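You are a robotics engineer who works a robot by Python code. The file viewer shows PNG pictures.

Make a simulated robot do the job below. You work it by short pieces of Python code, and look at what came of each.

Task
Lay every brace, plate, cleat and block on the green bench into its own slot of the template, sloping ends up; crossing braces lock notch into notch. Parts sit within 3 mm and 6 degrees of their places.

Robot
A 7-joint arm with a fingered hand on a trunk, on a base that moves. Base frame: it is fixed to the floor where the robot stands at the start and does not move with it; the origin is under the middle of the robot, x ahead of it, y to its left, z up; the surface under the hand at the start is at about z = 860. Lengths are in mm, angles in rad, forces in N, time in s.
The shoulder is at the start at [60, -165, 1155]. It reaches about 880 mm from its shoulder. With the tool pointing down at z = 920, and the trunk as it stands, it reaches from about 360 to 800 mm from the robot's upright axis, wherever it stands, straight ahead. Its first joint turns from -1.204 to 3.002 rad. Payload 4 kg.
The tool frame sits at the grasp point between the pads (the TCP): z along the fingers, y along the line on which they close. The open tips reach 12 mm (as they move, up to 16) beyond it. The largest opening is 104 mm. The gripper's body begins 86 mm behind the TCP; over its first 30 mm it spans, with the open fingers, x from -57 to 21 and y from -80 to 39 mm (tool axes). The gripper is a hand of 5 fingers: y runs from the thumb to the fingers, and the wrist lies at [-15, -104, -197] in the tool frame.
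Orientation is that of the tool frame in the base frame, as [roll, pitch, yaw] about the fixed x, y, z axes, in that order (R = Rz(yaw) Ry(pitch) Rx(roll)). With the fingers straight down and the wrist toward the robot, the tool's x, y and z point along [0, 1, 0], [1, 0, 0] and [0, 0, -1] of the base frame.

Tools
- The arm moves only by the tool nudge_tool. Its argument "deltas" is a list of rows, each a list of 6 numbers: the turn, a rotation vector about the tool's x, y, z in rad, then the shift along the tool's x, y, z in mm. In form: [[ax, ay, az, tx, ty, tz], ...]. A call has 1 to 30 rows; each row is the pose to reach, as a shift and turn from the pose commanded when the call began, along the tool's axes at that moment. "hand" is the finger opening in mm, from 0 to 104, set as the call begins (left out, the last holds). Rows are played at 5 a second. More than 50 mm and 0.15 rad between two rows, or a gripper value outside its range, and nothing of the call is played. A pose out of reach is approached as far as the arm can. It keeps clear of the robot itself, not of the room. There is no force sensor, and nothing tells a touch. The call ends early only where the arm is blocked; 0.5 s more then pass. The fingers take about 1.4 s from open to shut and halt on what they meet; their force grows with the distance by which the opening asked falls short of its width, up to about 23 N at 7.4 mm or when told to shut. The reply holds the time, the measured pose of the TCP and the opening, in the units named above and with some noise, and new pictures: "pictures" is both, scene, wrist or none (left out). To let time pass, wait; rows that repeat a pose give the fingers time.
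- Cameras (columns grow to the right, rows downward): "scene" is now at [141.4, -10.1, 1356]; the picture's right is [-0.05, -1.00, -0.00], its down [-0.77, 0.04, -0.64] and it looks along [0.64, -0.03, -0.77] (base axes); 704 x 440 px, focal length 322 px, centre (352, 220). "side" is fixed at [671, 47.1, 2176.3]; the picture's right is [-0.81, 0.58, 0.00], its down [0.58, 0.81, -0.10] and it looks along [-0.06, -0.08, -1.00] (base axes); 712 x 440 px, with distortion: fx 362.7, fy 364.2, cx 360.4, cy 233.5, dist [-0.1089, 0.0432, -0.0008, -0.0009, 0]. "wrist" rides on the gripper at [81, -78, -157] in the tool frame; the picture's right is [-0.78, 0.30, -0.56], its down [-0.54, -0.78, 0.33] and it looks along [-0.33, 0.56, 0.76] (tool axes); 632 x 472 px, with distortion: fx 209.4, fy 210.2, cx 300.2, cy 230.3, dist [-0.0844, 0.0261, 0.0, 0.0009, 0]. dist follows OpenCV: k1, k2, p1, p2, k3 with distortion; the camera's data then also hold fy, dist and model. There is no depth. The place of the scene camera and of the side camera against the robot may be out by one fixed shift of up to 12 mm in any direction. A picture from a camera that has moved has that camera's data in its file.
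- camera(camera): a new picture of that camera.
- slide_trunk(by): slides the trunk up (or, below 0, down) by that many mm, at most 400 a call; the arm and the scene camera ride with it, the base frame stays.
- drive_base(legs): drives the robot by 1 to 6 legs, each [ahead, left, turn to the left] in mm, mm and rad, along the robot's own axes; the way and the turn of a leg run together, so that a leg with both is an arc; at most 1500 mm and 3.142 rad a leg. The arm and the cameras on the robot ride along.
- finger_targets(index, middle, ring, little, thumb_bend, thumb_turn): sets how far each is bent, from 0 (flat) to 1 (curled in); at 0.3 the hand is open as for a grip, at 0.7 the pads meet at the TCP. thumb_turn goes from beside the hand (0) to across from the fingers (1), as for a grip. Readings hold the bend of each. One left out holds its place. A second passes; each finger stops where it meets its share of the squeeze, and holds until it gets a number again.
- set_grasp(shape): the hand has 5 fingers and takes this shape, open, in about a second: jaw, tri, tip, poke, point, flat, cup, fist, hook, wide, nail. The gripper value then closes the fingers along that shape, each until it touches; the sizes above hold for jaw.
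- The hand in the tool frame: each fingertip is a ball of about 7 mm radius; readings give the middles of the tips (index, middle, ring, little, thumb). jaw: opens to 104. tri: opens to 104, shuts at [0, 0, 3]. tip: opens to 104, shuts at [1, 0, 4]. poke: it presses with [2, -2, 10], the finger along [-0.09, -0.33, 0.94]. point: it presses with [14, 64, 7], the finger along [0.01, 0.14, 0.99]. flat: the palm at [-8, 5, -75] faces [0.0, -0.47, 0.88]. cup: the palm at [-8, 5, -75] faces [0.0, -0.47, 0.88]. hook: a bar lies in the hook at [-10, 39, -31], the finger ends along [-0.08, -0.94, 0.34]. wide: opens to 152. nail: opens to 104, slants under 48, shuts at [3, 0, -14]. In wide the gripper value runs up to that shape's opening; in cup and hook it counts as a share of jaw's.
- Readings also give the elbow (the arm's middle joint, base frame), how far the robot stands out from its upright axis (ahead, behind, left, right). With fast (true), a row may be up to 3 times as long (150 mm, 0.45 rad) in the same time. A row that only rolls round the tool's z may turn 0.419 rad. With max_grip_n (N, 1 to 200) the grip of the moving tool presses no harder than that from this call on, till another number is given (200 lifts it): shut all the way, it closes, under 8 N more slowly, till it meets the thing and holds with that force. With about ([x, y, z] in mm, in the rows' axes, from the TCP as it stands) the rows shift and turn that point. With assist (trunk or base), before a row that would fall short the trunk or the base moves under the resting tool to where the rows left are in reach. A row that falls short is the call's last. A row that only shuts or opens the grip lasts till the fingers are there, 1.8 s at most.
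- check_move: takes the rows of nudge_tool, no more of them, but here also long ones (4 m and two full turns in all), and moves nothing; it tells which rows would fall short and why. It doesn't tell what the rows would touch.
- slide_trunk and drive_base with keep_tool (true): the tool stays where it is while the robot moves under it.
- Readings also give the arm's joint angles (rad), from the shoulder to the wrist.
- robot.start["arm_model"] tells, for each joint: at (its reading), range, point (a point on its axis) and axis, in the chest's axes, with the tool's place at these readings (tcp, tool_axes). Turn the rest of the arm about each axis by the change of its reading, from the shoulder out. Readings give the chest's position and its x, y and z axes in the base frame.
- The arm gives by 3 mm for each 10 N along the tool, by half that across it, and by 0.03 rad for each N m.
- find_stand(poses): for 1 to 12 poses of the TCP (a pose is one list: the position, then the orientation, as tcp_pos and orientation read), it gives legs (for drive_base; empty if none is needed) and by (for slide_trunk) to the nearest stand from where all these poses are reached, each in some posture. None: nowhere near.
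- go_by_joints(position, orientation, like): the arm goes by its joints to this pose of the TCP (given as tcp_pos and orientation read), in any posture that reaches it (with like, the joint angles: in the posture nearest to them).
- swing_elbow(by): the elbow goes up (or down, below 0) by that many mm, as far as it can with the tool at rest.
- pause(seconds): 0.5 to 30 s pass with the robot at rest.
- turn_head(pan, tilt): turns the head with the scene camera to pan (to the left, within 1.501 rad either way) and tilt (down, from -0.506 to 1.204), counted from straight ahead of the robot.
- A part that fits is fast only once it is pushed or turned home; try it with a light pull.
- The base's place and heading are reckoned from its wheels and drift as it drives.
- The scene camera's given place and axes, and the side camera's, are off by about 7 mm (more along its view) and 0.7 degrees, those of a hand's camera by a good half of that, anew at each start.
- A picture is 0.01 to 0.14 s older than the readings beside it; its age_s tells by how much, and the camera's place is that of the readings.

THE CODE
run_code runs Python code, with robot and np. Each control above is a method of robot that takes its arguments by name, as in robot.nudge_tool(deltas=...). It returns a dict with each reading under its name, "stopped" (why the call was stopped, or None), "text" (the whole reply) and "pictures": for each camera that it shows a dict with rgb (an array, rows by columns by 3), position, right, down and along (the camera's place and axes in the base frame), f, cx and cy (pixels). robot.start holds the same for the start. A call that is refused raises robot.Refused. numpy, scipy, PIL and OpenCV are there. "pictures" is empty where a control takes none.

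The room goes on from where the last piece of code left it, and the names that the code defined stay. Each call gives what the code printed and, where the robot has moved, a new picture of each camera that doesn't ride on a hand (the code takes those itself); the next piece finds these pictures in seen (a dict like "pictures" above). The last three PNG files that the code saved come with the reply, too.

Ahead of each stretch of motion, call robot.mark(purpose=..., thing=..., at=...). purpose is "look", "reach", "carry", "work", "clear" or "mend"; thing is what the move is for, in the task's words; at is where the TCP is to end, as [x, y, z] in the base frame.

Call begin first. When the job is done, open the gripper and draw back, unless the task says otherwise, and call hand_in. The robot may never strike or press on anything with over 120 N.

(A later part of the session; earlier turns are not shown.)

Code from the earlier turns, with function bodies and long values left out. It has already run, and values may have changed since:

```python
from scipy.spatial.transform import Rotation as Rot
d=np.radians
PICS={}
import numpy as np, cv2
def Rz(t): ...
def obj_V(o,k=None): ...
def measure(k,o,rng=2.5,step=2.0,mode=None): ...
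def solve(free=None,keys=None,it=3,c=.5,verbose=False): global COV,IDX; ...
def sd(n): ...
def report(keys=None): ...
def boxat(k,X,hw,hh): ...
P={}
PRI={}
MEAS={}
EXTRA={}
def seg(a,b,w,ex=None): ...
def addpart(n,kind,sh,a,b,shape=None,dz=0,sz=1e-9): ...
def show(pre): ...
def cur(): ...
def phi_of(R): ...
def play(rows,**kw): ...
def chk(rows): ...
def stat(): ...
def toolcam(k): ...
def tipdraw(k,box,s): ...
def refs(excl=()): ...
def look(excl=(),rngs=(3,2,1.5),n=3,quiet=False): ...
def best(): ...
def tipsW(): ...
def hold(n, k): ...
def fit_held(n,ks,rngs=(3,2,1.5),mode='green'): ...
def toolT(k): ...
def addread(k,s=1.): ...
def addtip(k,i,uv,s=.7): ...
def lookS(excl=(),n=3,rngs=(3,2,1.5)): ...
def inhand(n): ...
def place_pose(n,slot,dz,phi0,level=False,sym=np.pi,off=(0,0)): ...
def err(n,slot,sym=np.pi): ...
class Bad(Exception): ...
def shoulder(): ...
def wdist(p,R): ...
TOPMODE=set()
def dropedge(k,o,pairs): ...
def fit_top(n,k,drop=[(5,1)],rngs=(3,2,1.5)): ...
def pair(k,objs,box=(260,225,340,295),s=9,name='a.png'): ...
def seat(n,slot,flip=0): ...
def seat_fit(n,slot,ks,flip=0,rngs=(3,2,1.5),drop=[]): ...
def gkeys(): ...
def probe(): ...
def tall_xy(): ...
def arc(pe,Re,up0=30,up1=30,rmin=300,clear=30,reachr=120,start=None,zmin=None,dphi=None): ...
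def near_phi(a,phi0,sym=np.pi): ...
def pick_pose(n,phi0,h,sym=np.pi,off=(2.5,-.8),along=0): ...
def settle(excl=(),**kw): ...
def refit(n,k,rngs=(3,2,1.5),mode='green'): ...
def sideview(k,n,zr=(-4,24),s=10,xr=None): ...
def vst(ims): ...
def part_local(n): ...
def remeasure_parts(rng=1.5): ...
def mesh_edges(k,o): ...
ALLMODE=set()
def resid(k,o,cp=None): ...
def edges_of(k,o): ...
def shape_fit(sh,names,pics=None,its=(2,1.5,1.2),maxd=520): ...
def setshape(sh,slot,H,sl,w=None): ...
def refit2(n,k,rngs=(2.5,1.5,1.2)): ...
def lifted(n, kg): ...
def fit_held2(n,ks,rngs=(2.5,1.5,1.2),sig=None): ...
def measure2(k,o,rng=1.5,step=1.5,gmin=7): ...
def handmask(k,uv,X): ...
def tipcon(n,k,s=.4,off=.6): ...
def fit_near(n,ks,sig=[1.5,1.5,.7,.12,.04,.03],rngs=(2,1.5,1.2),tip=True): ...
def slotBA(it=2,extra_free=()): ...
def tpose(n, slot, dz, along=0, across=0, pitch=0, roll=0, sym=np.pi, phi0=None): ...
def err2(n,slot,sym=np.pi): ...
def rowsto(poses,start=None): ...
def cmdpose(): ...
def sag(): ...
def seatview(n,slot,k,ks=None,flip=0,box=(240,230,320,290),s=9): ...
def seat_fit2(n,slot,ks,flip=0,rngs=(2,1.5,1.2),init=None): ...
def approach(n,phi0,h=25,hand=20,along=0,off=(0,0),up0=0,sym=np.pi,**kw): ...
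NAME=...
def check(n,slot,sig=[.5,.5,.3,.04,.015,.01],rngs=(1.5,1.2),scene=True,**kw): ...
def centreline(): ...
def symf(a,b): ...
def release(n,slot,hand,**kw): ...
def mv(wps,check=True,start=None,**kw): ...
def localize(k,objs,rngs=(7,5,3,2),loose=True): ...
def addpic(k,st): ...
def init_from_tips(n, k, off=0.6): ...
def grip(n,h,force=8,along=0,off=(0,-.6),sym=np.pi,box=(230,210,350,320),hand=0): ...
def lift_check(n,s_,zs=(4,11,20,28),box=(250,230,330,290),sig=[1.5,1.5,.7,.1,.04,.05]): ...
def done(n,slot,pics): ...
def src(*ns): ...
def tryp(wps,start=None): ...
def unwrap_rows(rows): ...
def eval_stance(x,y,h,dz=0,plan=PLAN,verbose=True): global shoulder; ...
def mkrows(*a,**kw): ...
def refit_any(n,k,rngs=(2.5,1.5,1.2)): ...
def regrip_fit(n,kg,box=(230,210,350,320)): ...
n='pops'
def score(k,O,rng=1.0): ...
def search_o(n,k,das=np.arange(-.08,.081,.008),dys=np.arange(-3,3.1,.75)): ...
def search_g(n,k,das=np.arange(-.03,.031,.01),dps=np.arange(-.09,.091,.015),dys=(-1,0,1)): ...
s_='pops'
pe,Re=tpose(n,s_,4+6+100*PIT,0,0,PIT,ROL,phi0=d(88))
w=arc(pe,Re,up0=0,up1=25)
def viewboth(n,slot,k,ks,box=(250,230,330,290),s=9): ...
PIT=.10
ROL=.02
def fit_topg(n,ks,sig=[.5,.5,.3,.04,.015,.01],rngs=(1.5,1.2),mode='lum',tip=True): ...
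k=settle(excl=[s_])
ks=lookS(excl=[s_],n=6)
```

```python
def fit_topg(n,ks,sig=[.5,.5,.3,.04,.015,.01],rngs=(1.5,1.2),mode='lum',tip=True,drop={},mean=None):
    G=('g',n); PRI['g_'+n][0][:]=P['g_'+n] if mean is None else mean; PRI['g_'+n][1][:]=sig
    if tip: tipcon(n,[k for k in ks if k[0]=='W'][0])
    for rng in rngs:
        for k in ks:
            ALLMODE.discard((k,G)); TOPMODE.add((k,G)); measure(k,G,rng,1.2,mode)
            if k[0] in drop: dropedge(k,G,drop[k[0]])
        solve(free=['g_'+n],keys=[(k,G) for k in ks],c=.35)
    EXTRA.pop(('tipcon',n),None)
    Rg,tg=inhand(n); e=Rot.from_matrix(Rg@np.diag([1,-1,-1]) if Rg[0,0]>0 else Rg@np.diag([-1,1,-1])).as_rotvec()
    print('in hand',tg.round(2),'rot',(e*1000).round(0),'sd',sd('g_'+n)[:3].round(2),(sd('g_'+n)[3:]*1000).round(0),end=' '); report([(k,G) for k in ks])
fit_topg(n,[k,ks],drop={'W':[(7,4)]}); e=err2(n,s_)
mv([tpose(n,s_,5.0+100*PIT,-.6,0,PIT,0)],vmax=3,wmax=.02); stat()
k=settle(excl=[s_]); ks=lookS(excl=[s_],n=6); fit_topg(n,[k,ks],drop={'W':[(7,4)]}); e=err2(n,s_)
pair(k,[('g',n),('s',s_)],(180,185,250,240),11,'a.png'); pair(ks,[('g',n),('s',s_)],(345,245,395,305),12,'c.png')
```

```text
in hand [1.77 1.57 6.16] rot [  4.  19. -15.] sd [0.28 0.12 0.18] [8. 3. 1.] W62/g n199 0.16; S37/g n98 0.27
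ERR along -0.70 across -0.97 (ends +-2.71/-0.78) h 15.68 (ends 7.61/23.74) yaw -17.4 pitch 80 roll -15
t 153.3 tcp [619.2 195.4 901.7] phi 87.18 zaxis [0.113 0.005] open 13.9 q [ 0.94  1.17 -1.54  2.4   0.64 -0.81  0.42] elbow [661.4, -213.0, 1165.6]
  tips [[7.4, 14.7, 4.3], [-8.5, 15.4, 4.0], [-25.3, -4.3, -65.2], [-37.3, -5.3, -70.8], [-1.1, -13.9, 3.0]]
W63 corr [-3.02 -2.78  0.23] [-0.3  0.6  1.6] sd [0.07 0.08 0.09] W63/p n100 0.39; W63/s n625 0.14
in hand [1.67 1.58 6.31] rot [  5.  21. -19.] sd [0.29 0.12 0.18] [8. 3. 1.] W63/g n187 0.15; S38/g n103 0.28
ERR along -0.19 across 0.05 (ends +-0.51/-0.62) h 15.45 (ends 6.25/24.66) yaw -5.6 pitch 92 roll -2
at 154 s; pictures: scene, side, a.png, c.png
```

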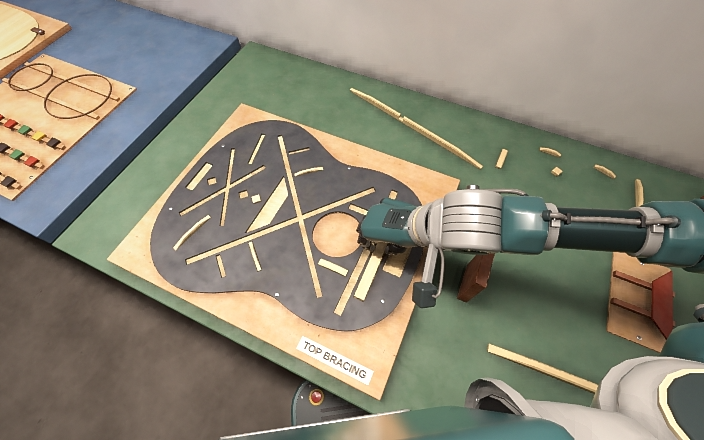

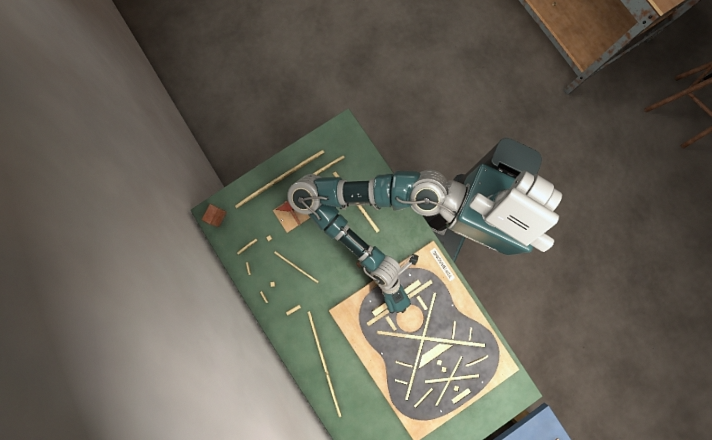

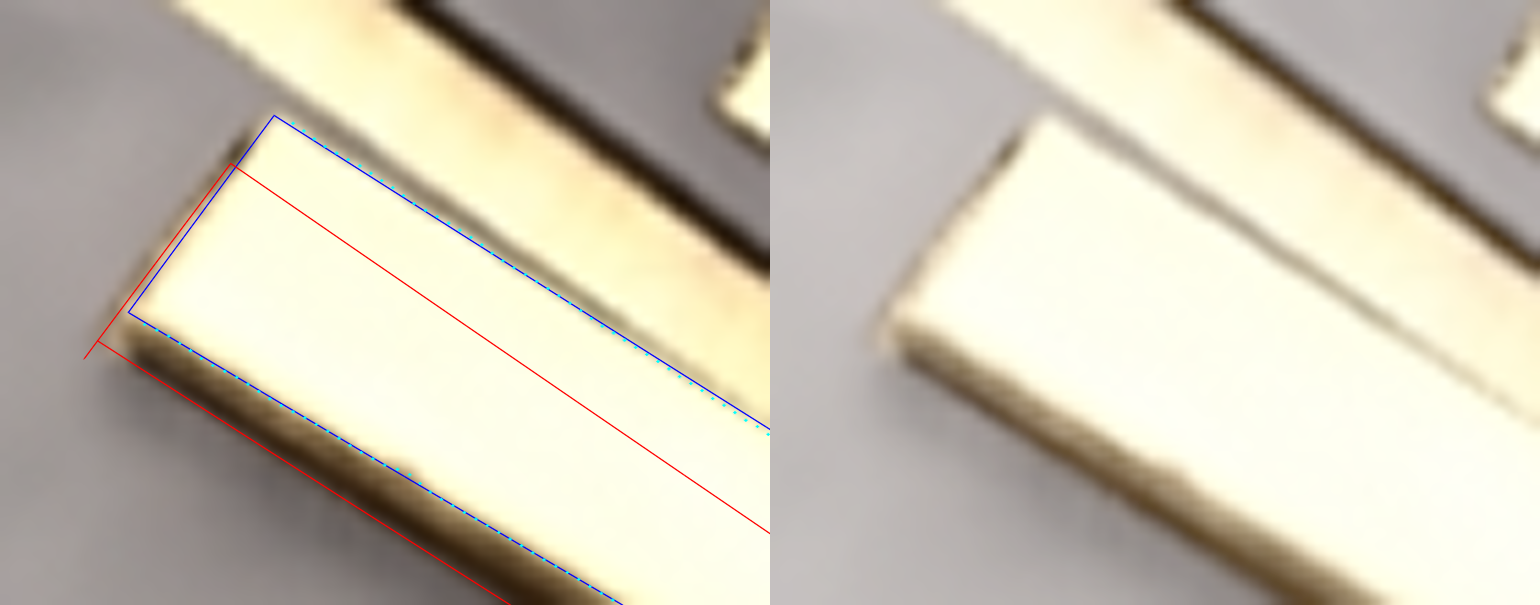

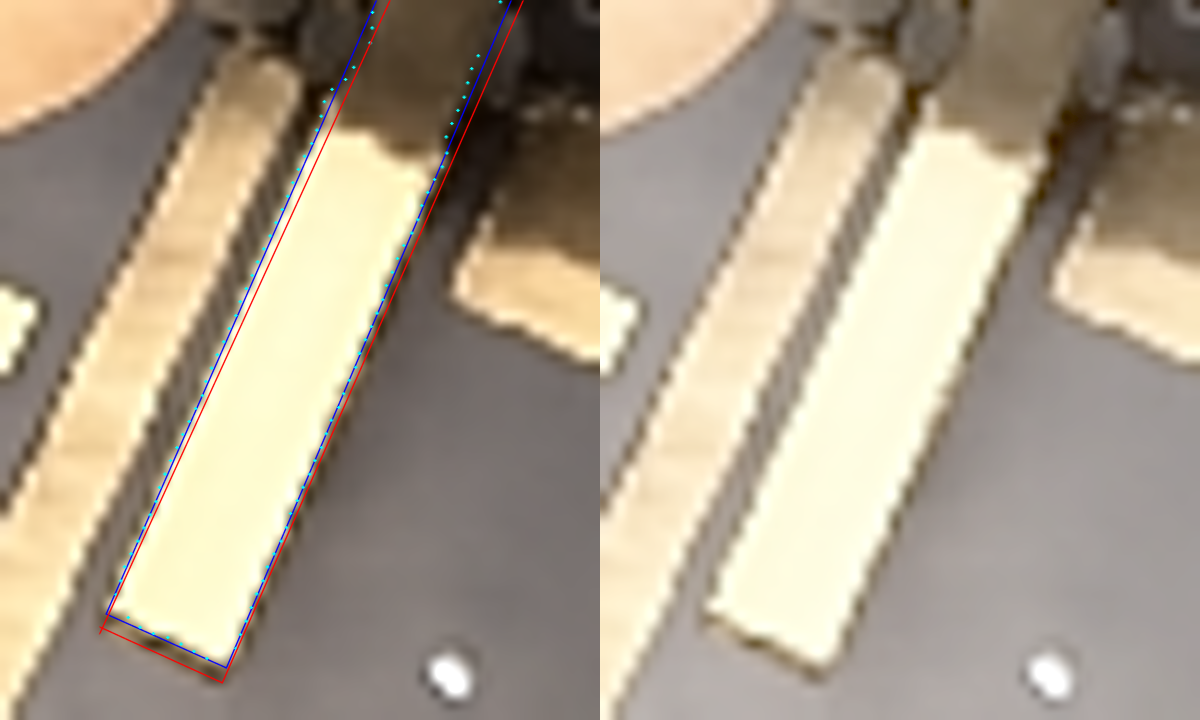

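```python
PIT=.097
play(rowsto([tpose(n,s_,14.6,-.6,0.0,PIT,0.01),tpose(n,s_,13.2,-.6,0,PIT,0.01),tpose(n,s_,11.8,-.4,0,PIT,0.01),tpose(n,s_,11.2,.5,0,PIT,0.01)])); stat(); print(sag().round(1))
k=settle(excl=[s_]); ks=lookS(excl=[s_],n=6); fit_topg(n,[k,ks],drop={'W':[(7,4)]},rngs=(2,1.5,1.2)); e=err2(n,s_)
pair(k,[('g',n),('s',s_)],(180,185,250,240),11,'a.png'); pair(ks,[('g',n),('s',s_)],(345,245,395,305),12,'c.png')
```

```text
t 154.9 tcp [619.8 196.  899.5] phi 86.63 zaxis [ 0.121 -0.01 ] open 14.8 q [ 0.94  1.15 -1.54  2.4   0.62 -0.83  0.43] elbow [660.4, -211.6, 1164.3]
  tips [[7.8, 14.7, 3.0], [-8.2, 14.9, 3.9], [-25.3, -4.3, -65.2], [-37.3, -5.3, -70.8], [0.8, -14.1, 3.5]]
[1.1 0.5 2.3]
W64 corr [-2.36 -4.17 -1.4 ] [-1.5  0.5  1.8] sd [0.06 0.08 0.09] W64/p n107 0.48; W64/s n630 0.13
in hand [1.59 1.36 6.42] rot [16. 37. -3.] sd [0.29 0.12 0.19] [8. 3. 2.] W64/g n178 0.13; S39/g n101 0.31
ERR along 0.21 across 0.48 (ends +2.29/--1.34) h 12.17 (ends 4.04/20.30) yaw 18.1 pitch 81 roll 20
at 155 s; pictures: scene, side, a.png, c.png
```

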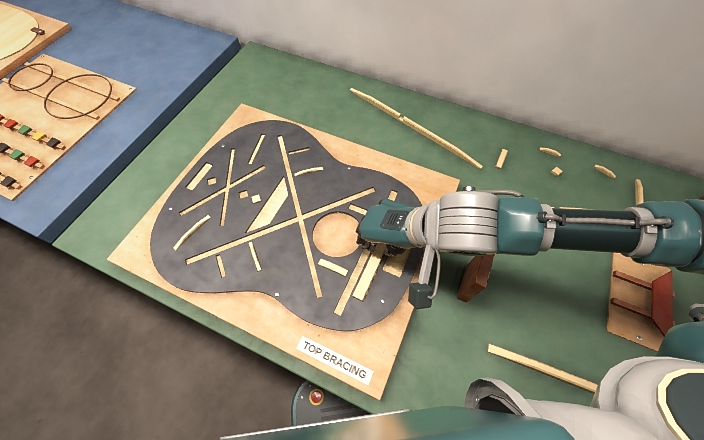

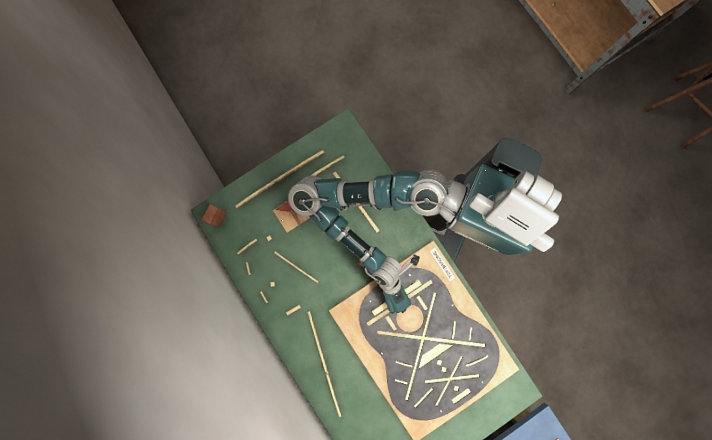

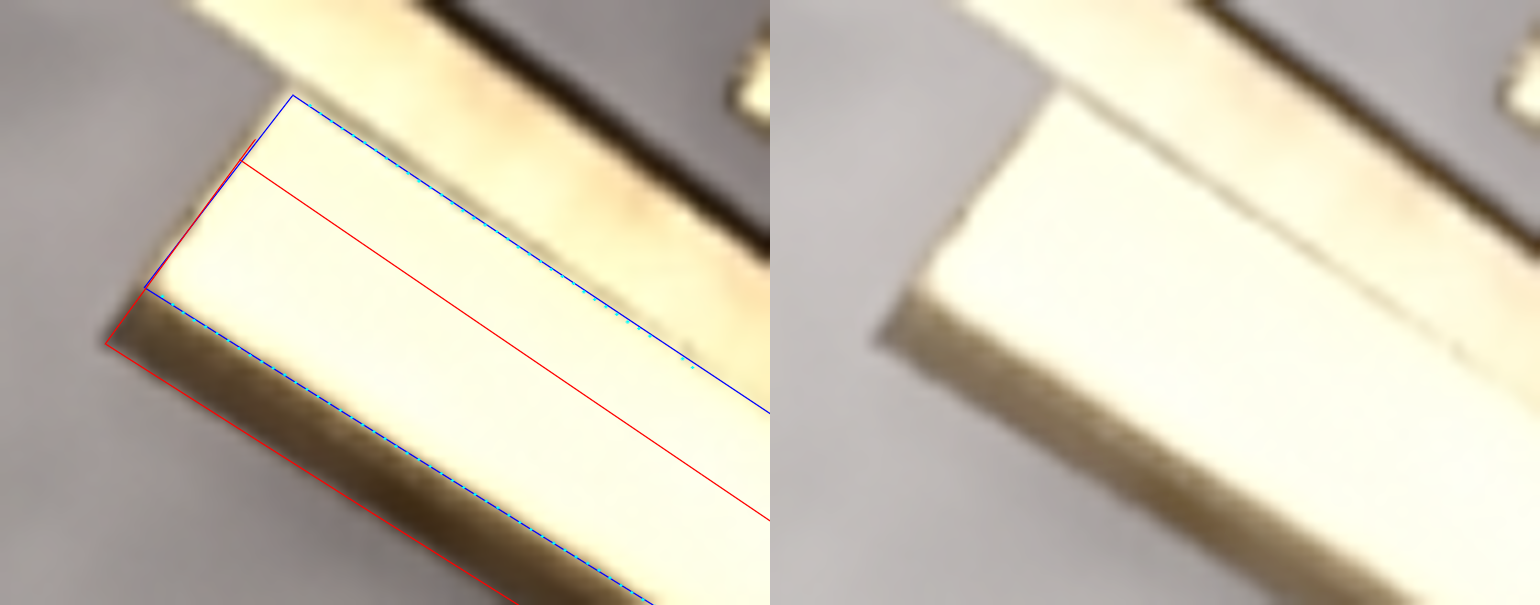

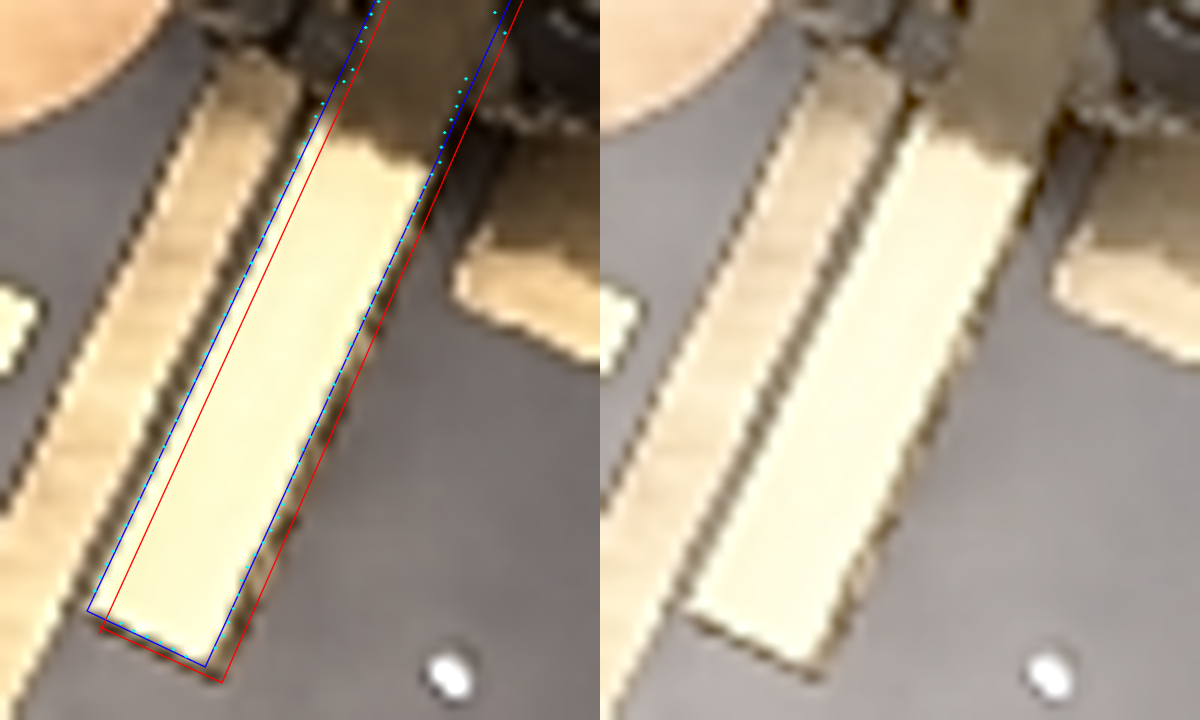

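```python
PIT=.13
p0,R0=best(); st_=(p0-np.array([1.1,.5,2.3])*.9,R0)
robot.mark(purpose='mend',thing=NAME[n],at=list(p0))
play(rowsto([(p0+[0,0,1.5],R0),tpose(n,s_,17.2,-.3,.2,.11,0.02),tpose(n,s_,18.2,-.5,0,PIT,0.02)],start=st_)); stat(); print(sag().round(1))
k=settle(excl=[s_]); ks=lookS(excl=[s_],n=6); fit_topg(n,[k,ks],drop={'W':[(7,4)]},rngs=(2,1.5,1.2)); e=err2(n,s_)
pair(k,[('g',n),('s',s_)],(180,185,250,240),11,'a.png'); pair(ks,[('g',n),('s',s_)],(345,245,395,305),12,'c.png')
```

```text
t 157.1 tcp [619.9 194.9 905.7] phi 87.47 zaxis [ 0.169 -0.011] open 14.7 q [ 0.94  1.16 -1.53  2.43  0.57 -0.87  0.43] elbow [660.9, -214.3, 1166.7]
  tips [[7.8, 14.7, 3.0], [-8.2, 14.9, 3.9], [-25.3, -4.3, -65.2], [-37.3, -5.3, -70.8], [0.8, -14.1, 3.5]]
[-0.1 -0.5  0.4]
W65 corr [-2.77 -2.85 -0.24] [-1.5  0.9  1. ] sd [0.07 0.08 0.1 ] W65/p n110 0.37; W65/s n625 0.10
in hand [1.67 1.53 6.34] rot [11. 26.  2.] sd [0.28 0.12 0.19] [8. 3. 2.] W65/g n194 0.14; S40/g n97 0.32
ERR along -1.19 across -0.70 (ends +0.25/--1.64) h 18.83 (ends 4.55/33.12) yaw 9.4 pitch 142 roll 15
at 158 s; pictures: scene, side, a.png, c.png
```

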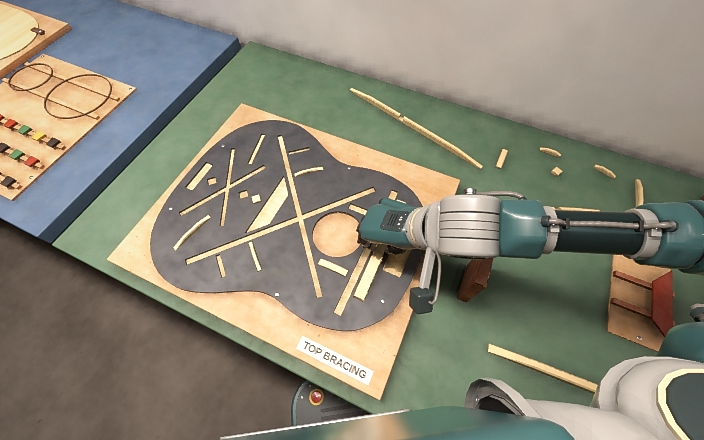

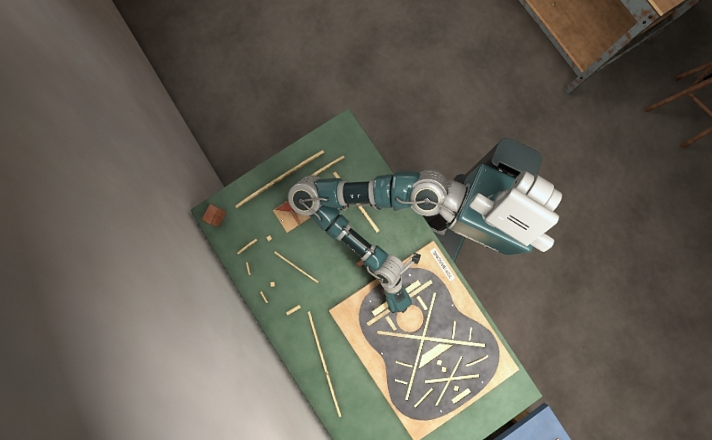

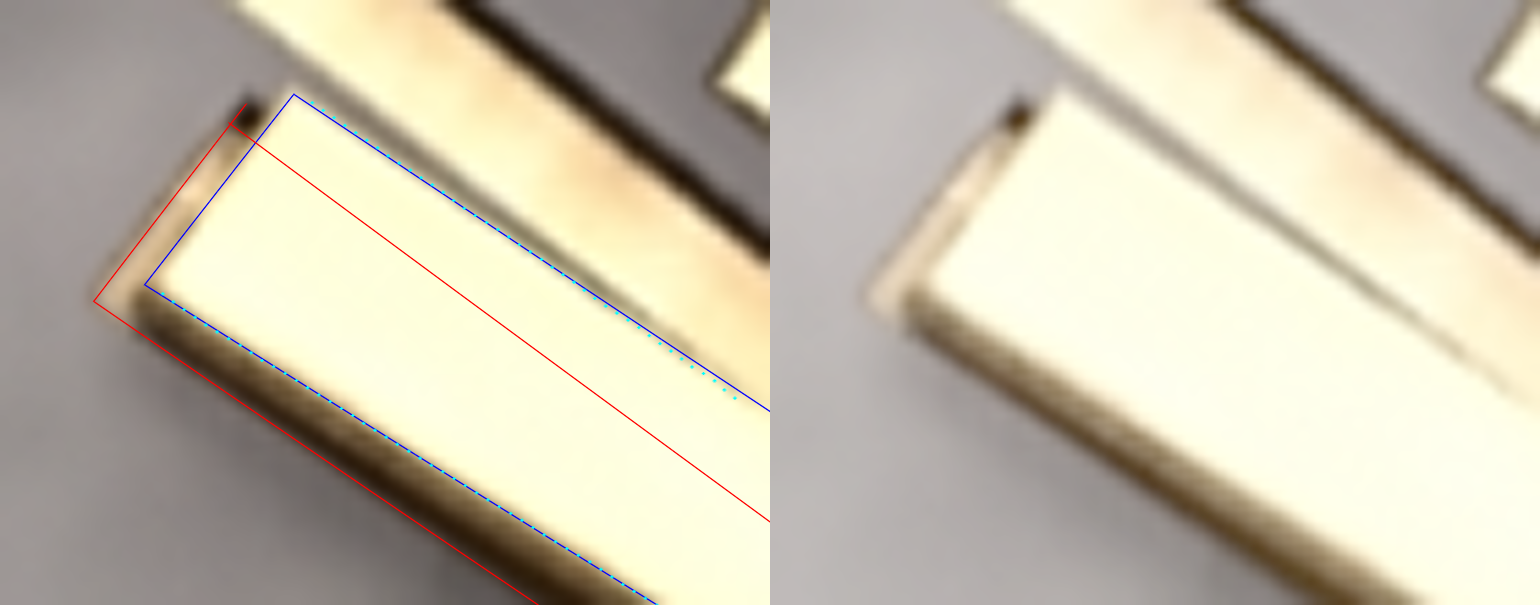

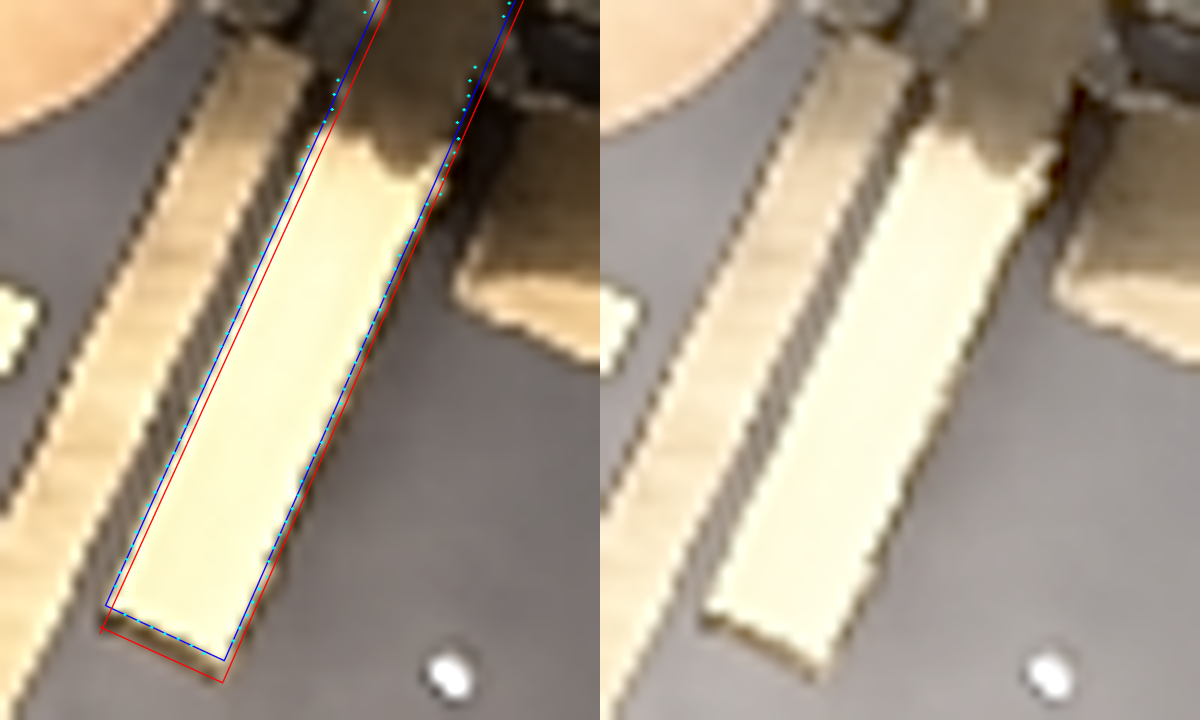

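```python
robot.mark(purpose='carry',thing=NAME[n],at=list(best()[0]-[0,0,3.5]))
p0,R0=best(); ey=np.array([0.035,1,0])
play(rowsto([(p0+[0,0,-1.2]-.25*ey,R0),(p0+[0,0,-2.6]-.25*ey,R0),tpose(n,s_,15.5,0.2,0,.14,0.015),tpose(n,s_,15.3,1.4,0,.14,0.015)])); stat(); print(sag().round(1))
k=settle(excl=[s_]); ks=lookS(excl=[s_],n=6); fit_topg(n,[k,ks],drop={'W':[(7,4)]},rngs=(2,1.5,1.2)); e=err2(n,s_)
pair(k,[('g',n),('s',s_)],(180,185,250,240),11,'a.png'); pair(ks,[('g',n),('s',s_)],(345,245,395,305),12,'c.png')
```

```text
t 158.7 tcp [618.5 195.3 900.6] phi 88.27 zaxis [ 0.167 -0.009] open 14.7 q [ 0.93  1.15 -1.54  2.42  0.56 -0.86  0.42] elbow [661.5, -211.9, 1163.0]
  tips [[7.8, 14.7, 3.0], [-8.2, 14.9, 3.9], [-25.3, -4.3, -65.2], [-37.3, -5.3, -70.8], [0.8, -14.1, 3.5]]
[ 0.9 -1.  -1.2]
W66 corr [-2.02 -3.73 -0.95] [-2.8 -0.5  1.5] sd [0.07 0.09 0.1 ] W66/p n110 0.46; W66/s n614 0.17
in hand [1.27 1.57 6.24] rot [-14.  28.   8.] sd [0.28 0.12 0.18] [8. 3. 2.] W66/g n192 0.17; S41/g n97 0.23
ERR along 0.59 across 0.18 (ends +0.29/-0.08) h 15.40 (ends 1.48/29.31) yaw 1.1 pitch 139 roll -11
at 159 s; pictures: scene, side, a.png, c.png
```

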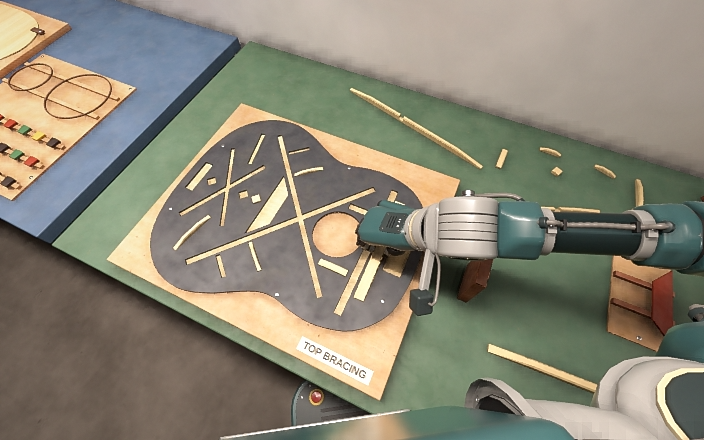

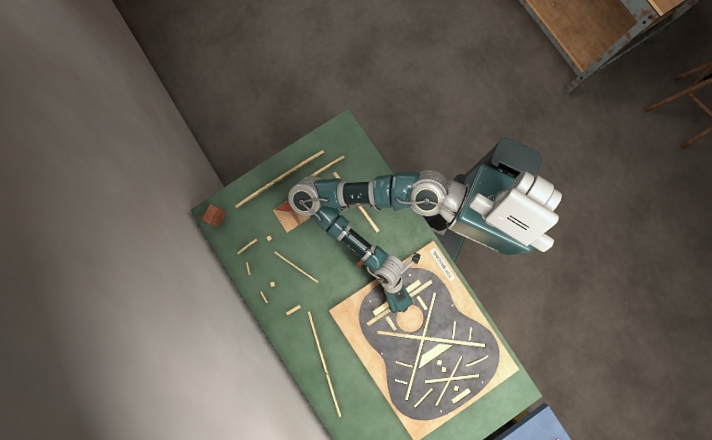

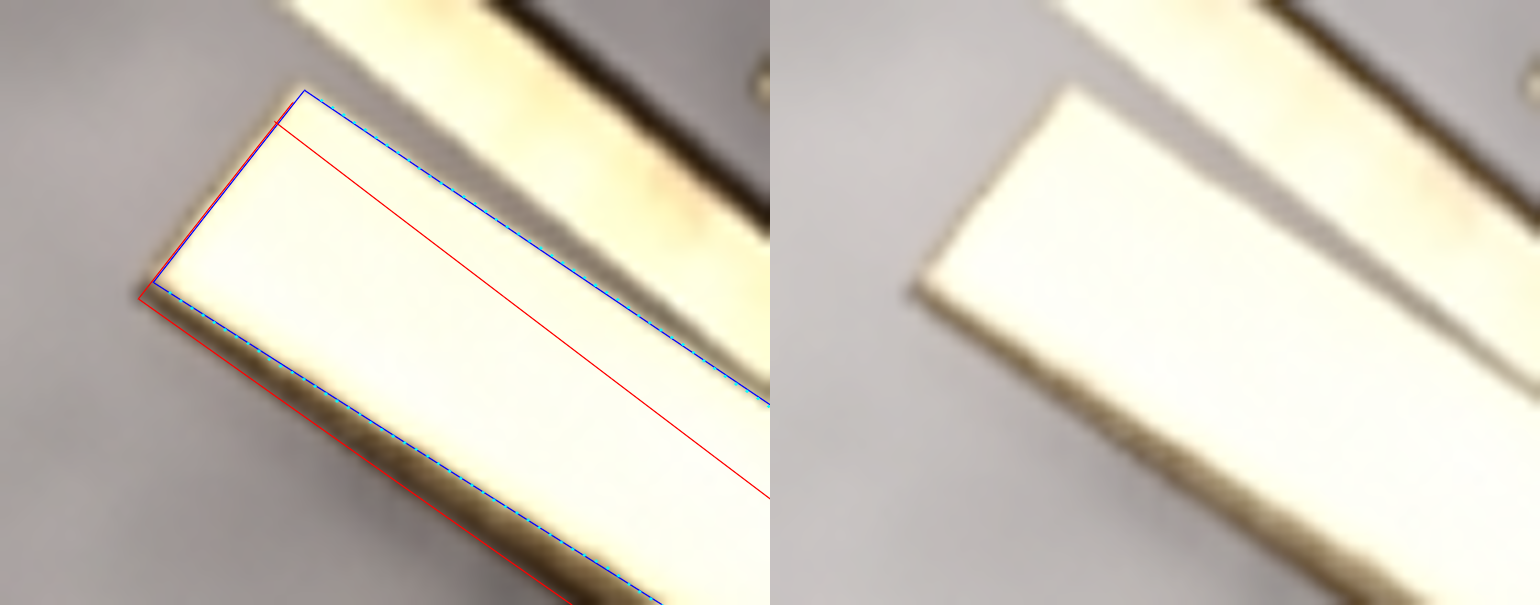

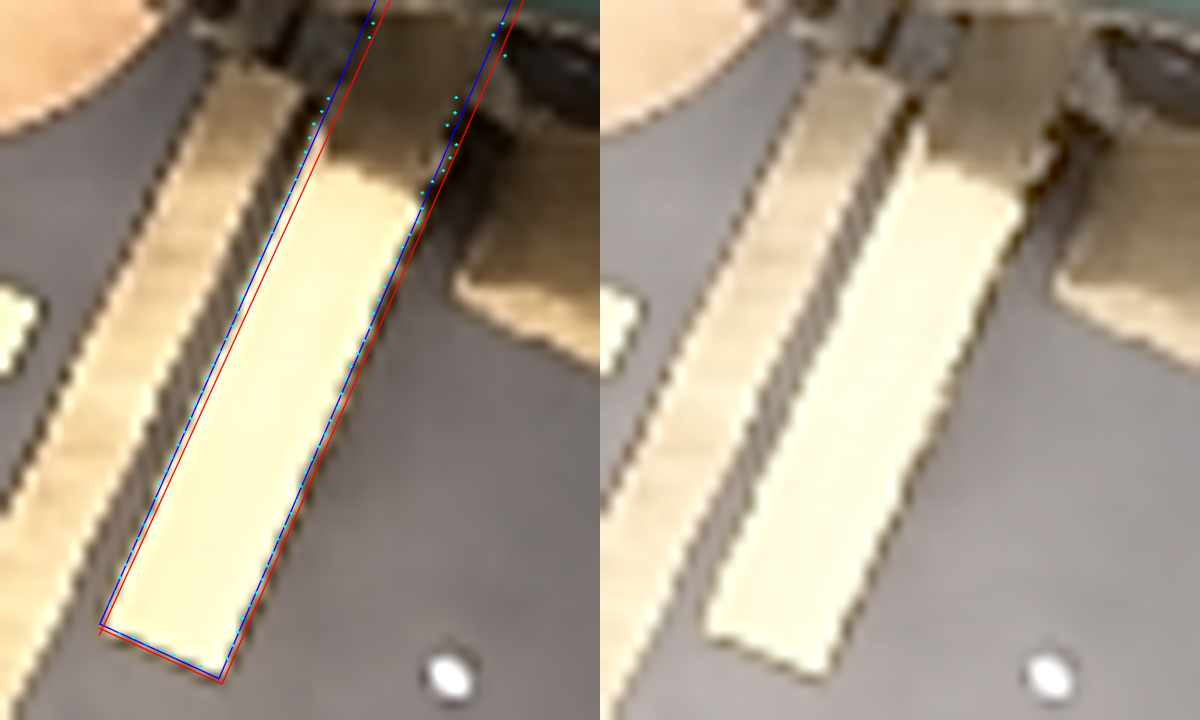

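```python
robot.mark(purpose='clear',thing=NAME[n],at=list(best()[0]+[0,0,40]))
play([[0,0,0,0,0,0]],hand=23); stat()
k=settle(excl=[s_]); ks=lookS(excl=[s_])
O=seatview(n,s_,k,ks,flip=np.pi,box=(180,180,380,330),s=4)
```

```text
t 160.5 tcp [618.  195.2 900.5] phi 88.27 zaxis [ 0.167 -0.009] open 20.9 q [ 0.93  1.15 -1.54  2.42  0.56 -0.86  0.42] elbow [661.5, -211.9, 1163.0]
  tips [[7.7, 17.9, 4.9], [-8.2, 17.3, 3.5], [-25.1, -5.8, -59.0], [-37.4, -7.7, -65.4], [-0.1, -19.7, 2.4]]
W67 corr [-1.92 -3.64 -0.93] [-2.8 -0.7  1.5] sd [0.06 0.08 0.1 ] W67/p n115 0.46; W67/s n662 0.15
at 161 s; pictures: scene, side, a.png, c.png
```

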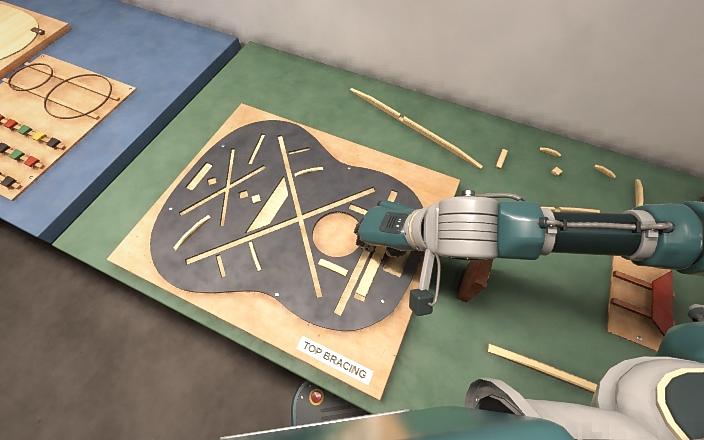

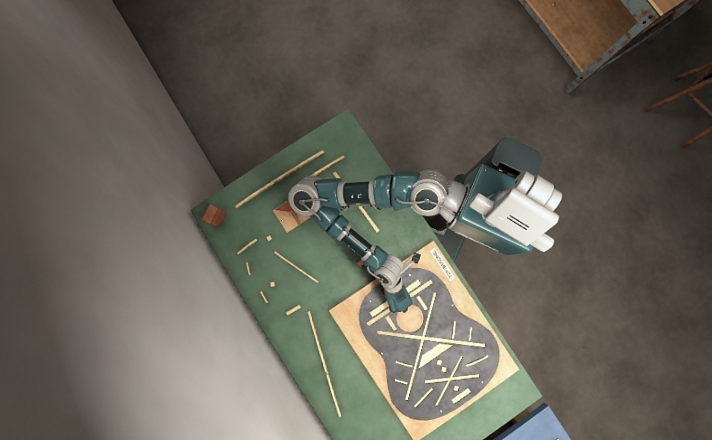

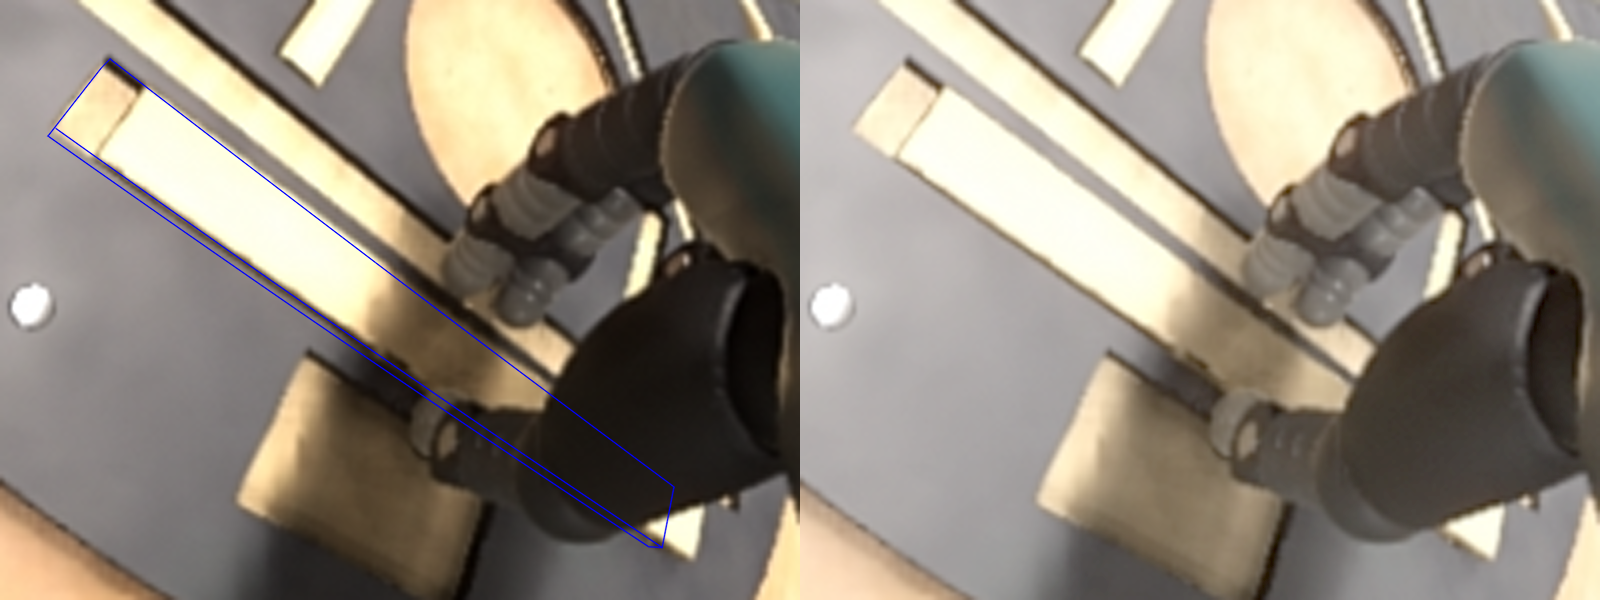

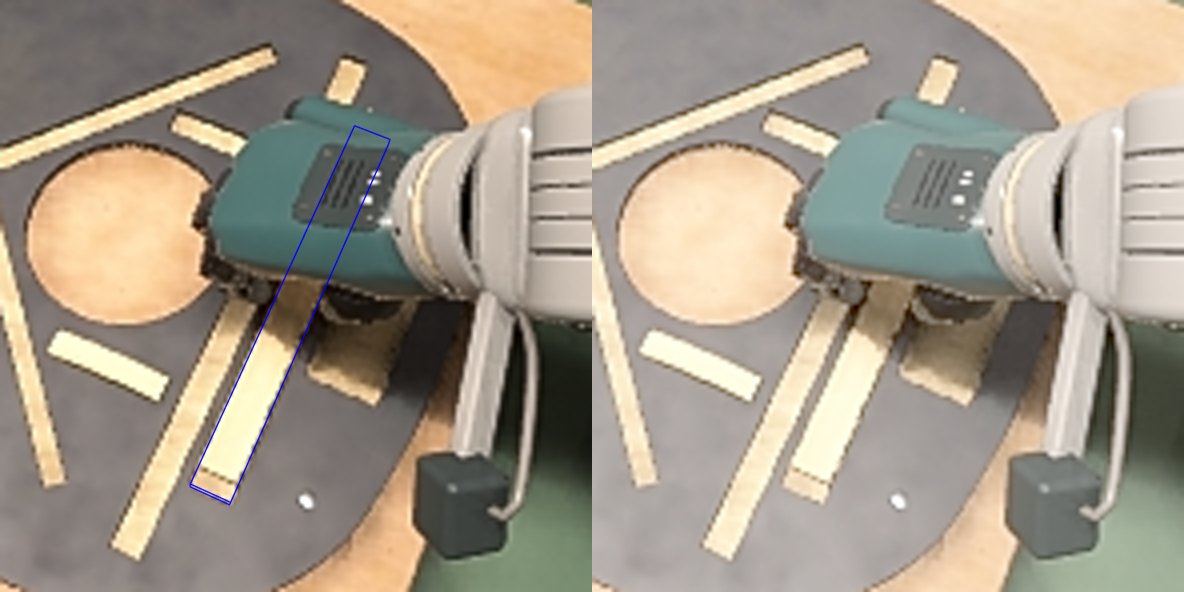

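```python
def seat_top(n,slot,ks,flip=0,init=None,rngs=(2.5,1.5,1.2),mode='lum',sig=[4,1.,.03,3,.05,.1],drop={}):
    O=seat(n,slot,flip); base=P['o_'+O[1]].copy(); PRI['o_'+O[1]][1][:]=sig; s=P['s_'+slot]; L=s[3]/2
    if init is not None: P['o_'+O[1]]+=init; PRI['o_'+O[1]][0][:]=P['o_'+O[1]]
    for rng in rngs:
        for k in ks:
            ALLMODE.discard((k,O)); TOPMODE.add((k,O)); measure(k,O,rng,1.2,mode)
            if k[0] in drop: dropedge(k,O,drop[k[0]])
        solve(free=['o_'+O[1]],keys=[(k,O) for k in ks if (k,O) in MEAS],c=.35)
    a=P['o_'+O[1]]-base; e=Rz(s[2]+flip).T@np.r_[a[:2],0]
    print('SEAT',n,'along %.2f across %.2f dz %.2f (ends %.2f %.2f) yaw %.0f roll %.0f'%(e[0],e[1],a[3],a[3]-L*a[5],a[3]+L*a[5],a[2]*1e3,a[4]*1e3),'sd dz %.2f end %.2f'%(sd('o_'+O[1])[3],sd('o_'+O[1])[5]*L),end=' '); report([(k,O) for k in ks]); return O
O=seat_top(n,s_,[k,ks],flip=np.pi,init=[12,-.4,0,2,0,-.02])
pair(k,[O],(180,180,380,330),4,'a.png'); print(obj_V(O,k).round(1)); print(tipsW().round(1))
```

```text
SEAT pops along 9.31 across 0.15 dz 2.74 (ends 5.69 -0.22) yaw -3 roll 10 sd dz 0.22 end 0.23 W67/p n224 0.14; S42/p n92 0.14
[[526.6 188.2 879.3]
 [726.4 180.3 885.2]
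 [727.1 199.3 885.4]
 [527.4 207.2 879.5]
 [526.5 188.1 884.3]
 [726.2 180.2 890.2]
 [727.  199.2 890.4]
 [527.2 207.1 884.5]]
[[610.4 211.7 894.4]
 [625.9 209.7 899.2]
 [631.7 186.6 960.9]
 [641.8 184.8 968.5]
 [616.7 173.  899.1]]
at 161 s; pictures: a.png
```

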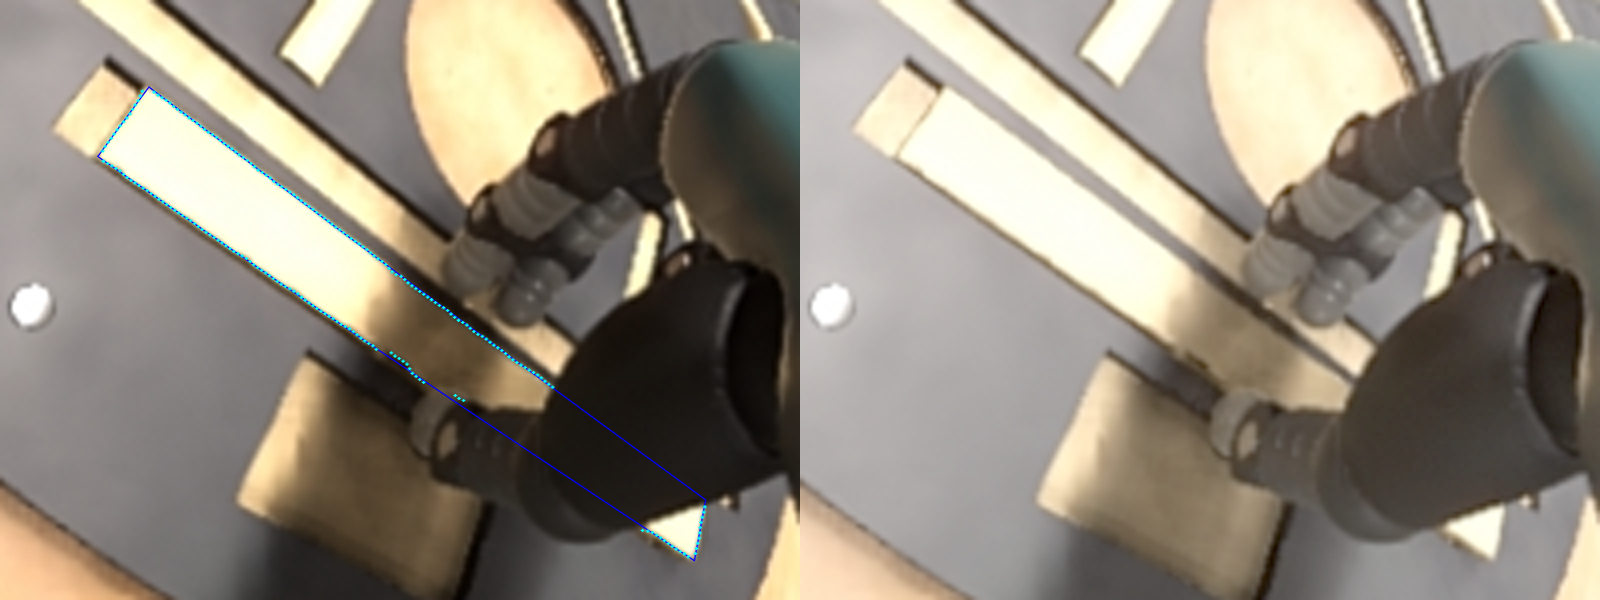

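```python
p0,R0=best(); ti=np.array([8.,17.8,4.3]); s=P['s_pops']; ux=-np.array([np.cos(s[2]),np.sin(s[2]),0])
def tip_at(al,z,R=R0): return (np.r_[s[:2],z]+al*ux-R@ti,R)
robot.mark(purpose='mend',thing=NAME[n],at=list(tip_at(103,895)[0]))
mv([(p0+[0,0,16],R0),tip_at(100,912),tip_at(124,908),tip_at(124,899)],vmax=30,rad=12); stat()
k=settle(excl=[s_]); p,R=best(); t=R@ti+p; print('tip',(t-np.r_[s[:2],883.6])@ux,(t-np.r_[s[:2],883.6])@np.cross([0,0,1],ux),t[2]-883.6)
pair(k,[O],(200,190,350,310),5,'a.png')
```

```text
t 163.0 tcp [750.  174.1 904.1] phi 88.27 zaxis [ 0.167 -0.009] open 19.9 q [ 1.11  1.23 -1.55  2.08  1.12 -0.63 -0.12] elbow [659.0, -225.8, 1200.1]
  tips [[8.0, 18.8, 5.6], [-8.2, 17.3, 3.5], [-25.2, -7.2, -56.1], [-36.0, -7.4, -62.0], [-0.1, -19.7, 2.4]]
W68 corr [-1.66 -4.07  0.21] [-1.2 -1.2  1.3] sd [0.03 0.03 0.03] W68/p n188 0.28; W68/s n1104 0.12
tip 124.33437025065855 -0.7970363847720996 15.87961476812336
at 164 s; pictures: scene, side, a.png
```

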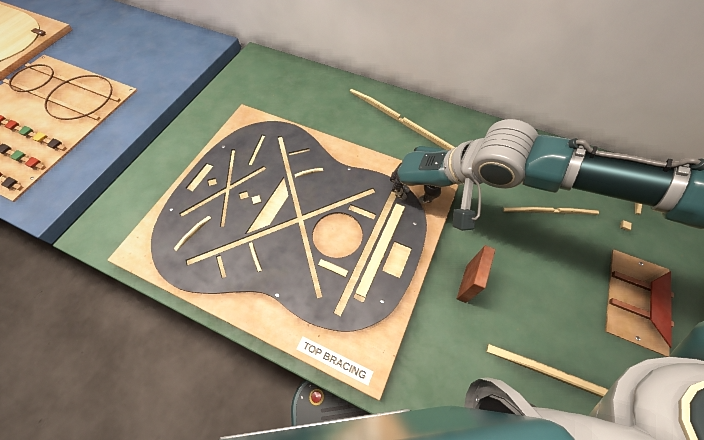

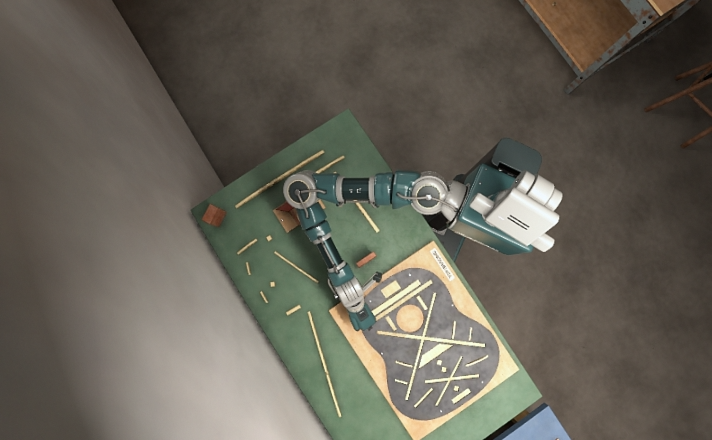

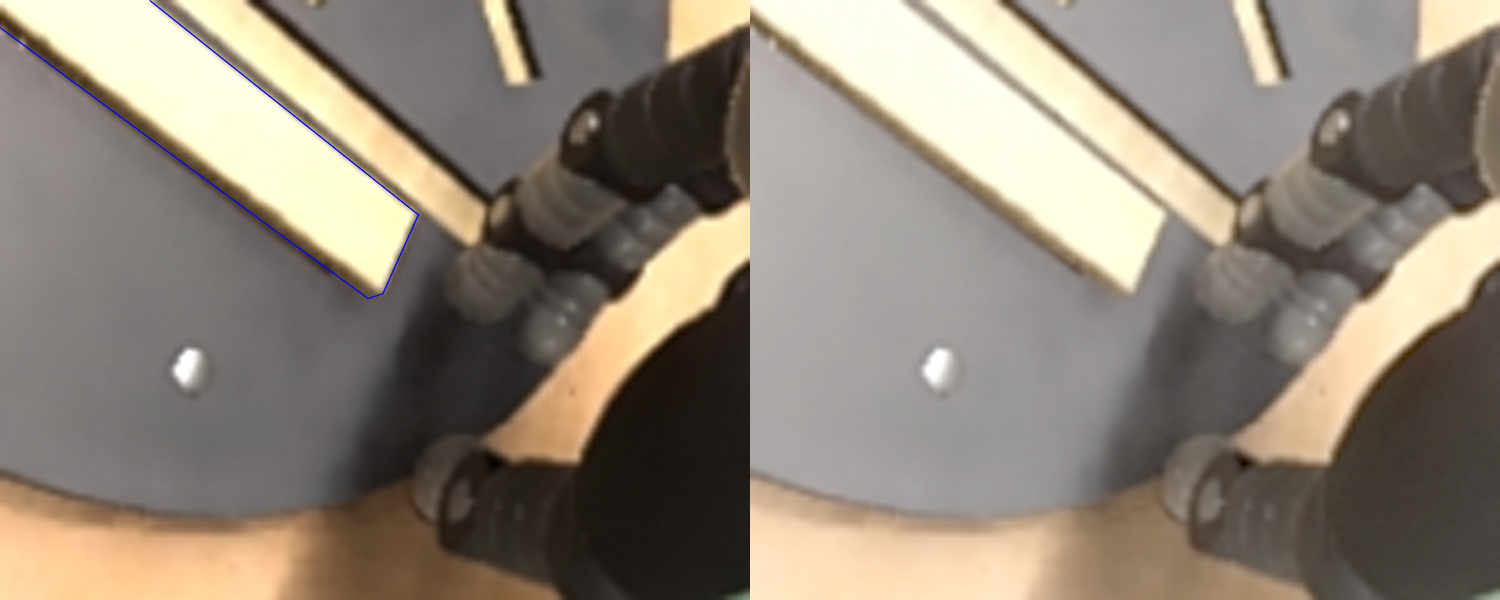

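```python
R0=best()[1]
play(rowsto([tip_at(a,z,R0) for a,z in ((122,896.8),(118.5,895.2),(114.5,895),(111,895),(108,895),(106,895),(104.3,895),(103,895))])); stat(); print(sag().round(1))
k=settle(excl=[s_]); ks=lookS(excl=[s_]); p,R=best(); t=R@ti+p; print('tip',(t-np.r_[s[:2],883.6])@ux,t[2]-883.6)
O=seatview(n,s_,k,ks,flip=np.pi,box=(200,190,350,310),s=5)
```

```text
t 165.5 tcp [727.2 175.7 900.1] phi 88.27 zaxis [ 0.167 -0.009] open 21.5 q [ 1.07  1.23 -1.54  2.14  1.01 -0.64 -0.02] elbow [656.0, -226.4, 1196.2]
  tips [[8.3, 18.0, 4.4], [-8.2, 17.3, 3.5], [-25.2, -7.2, -56.1], [-36.0, -7.4, -62.0], [-0.1, -19.7, 2.4]]
[ 0.  -1.  -0.3]
W69 corr [-2.75 -2.92  0.09] [-0.6  0.8  2. ] sd [0.03 0.03 0.03] W69/p n188 0.23; W69/s n1145 0.13
tip 102.55226210308307 11.245714673477096
at 166 s; pictures: scene, side, a.png, c.png
```

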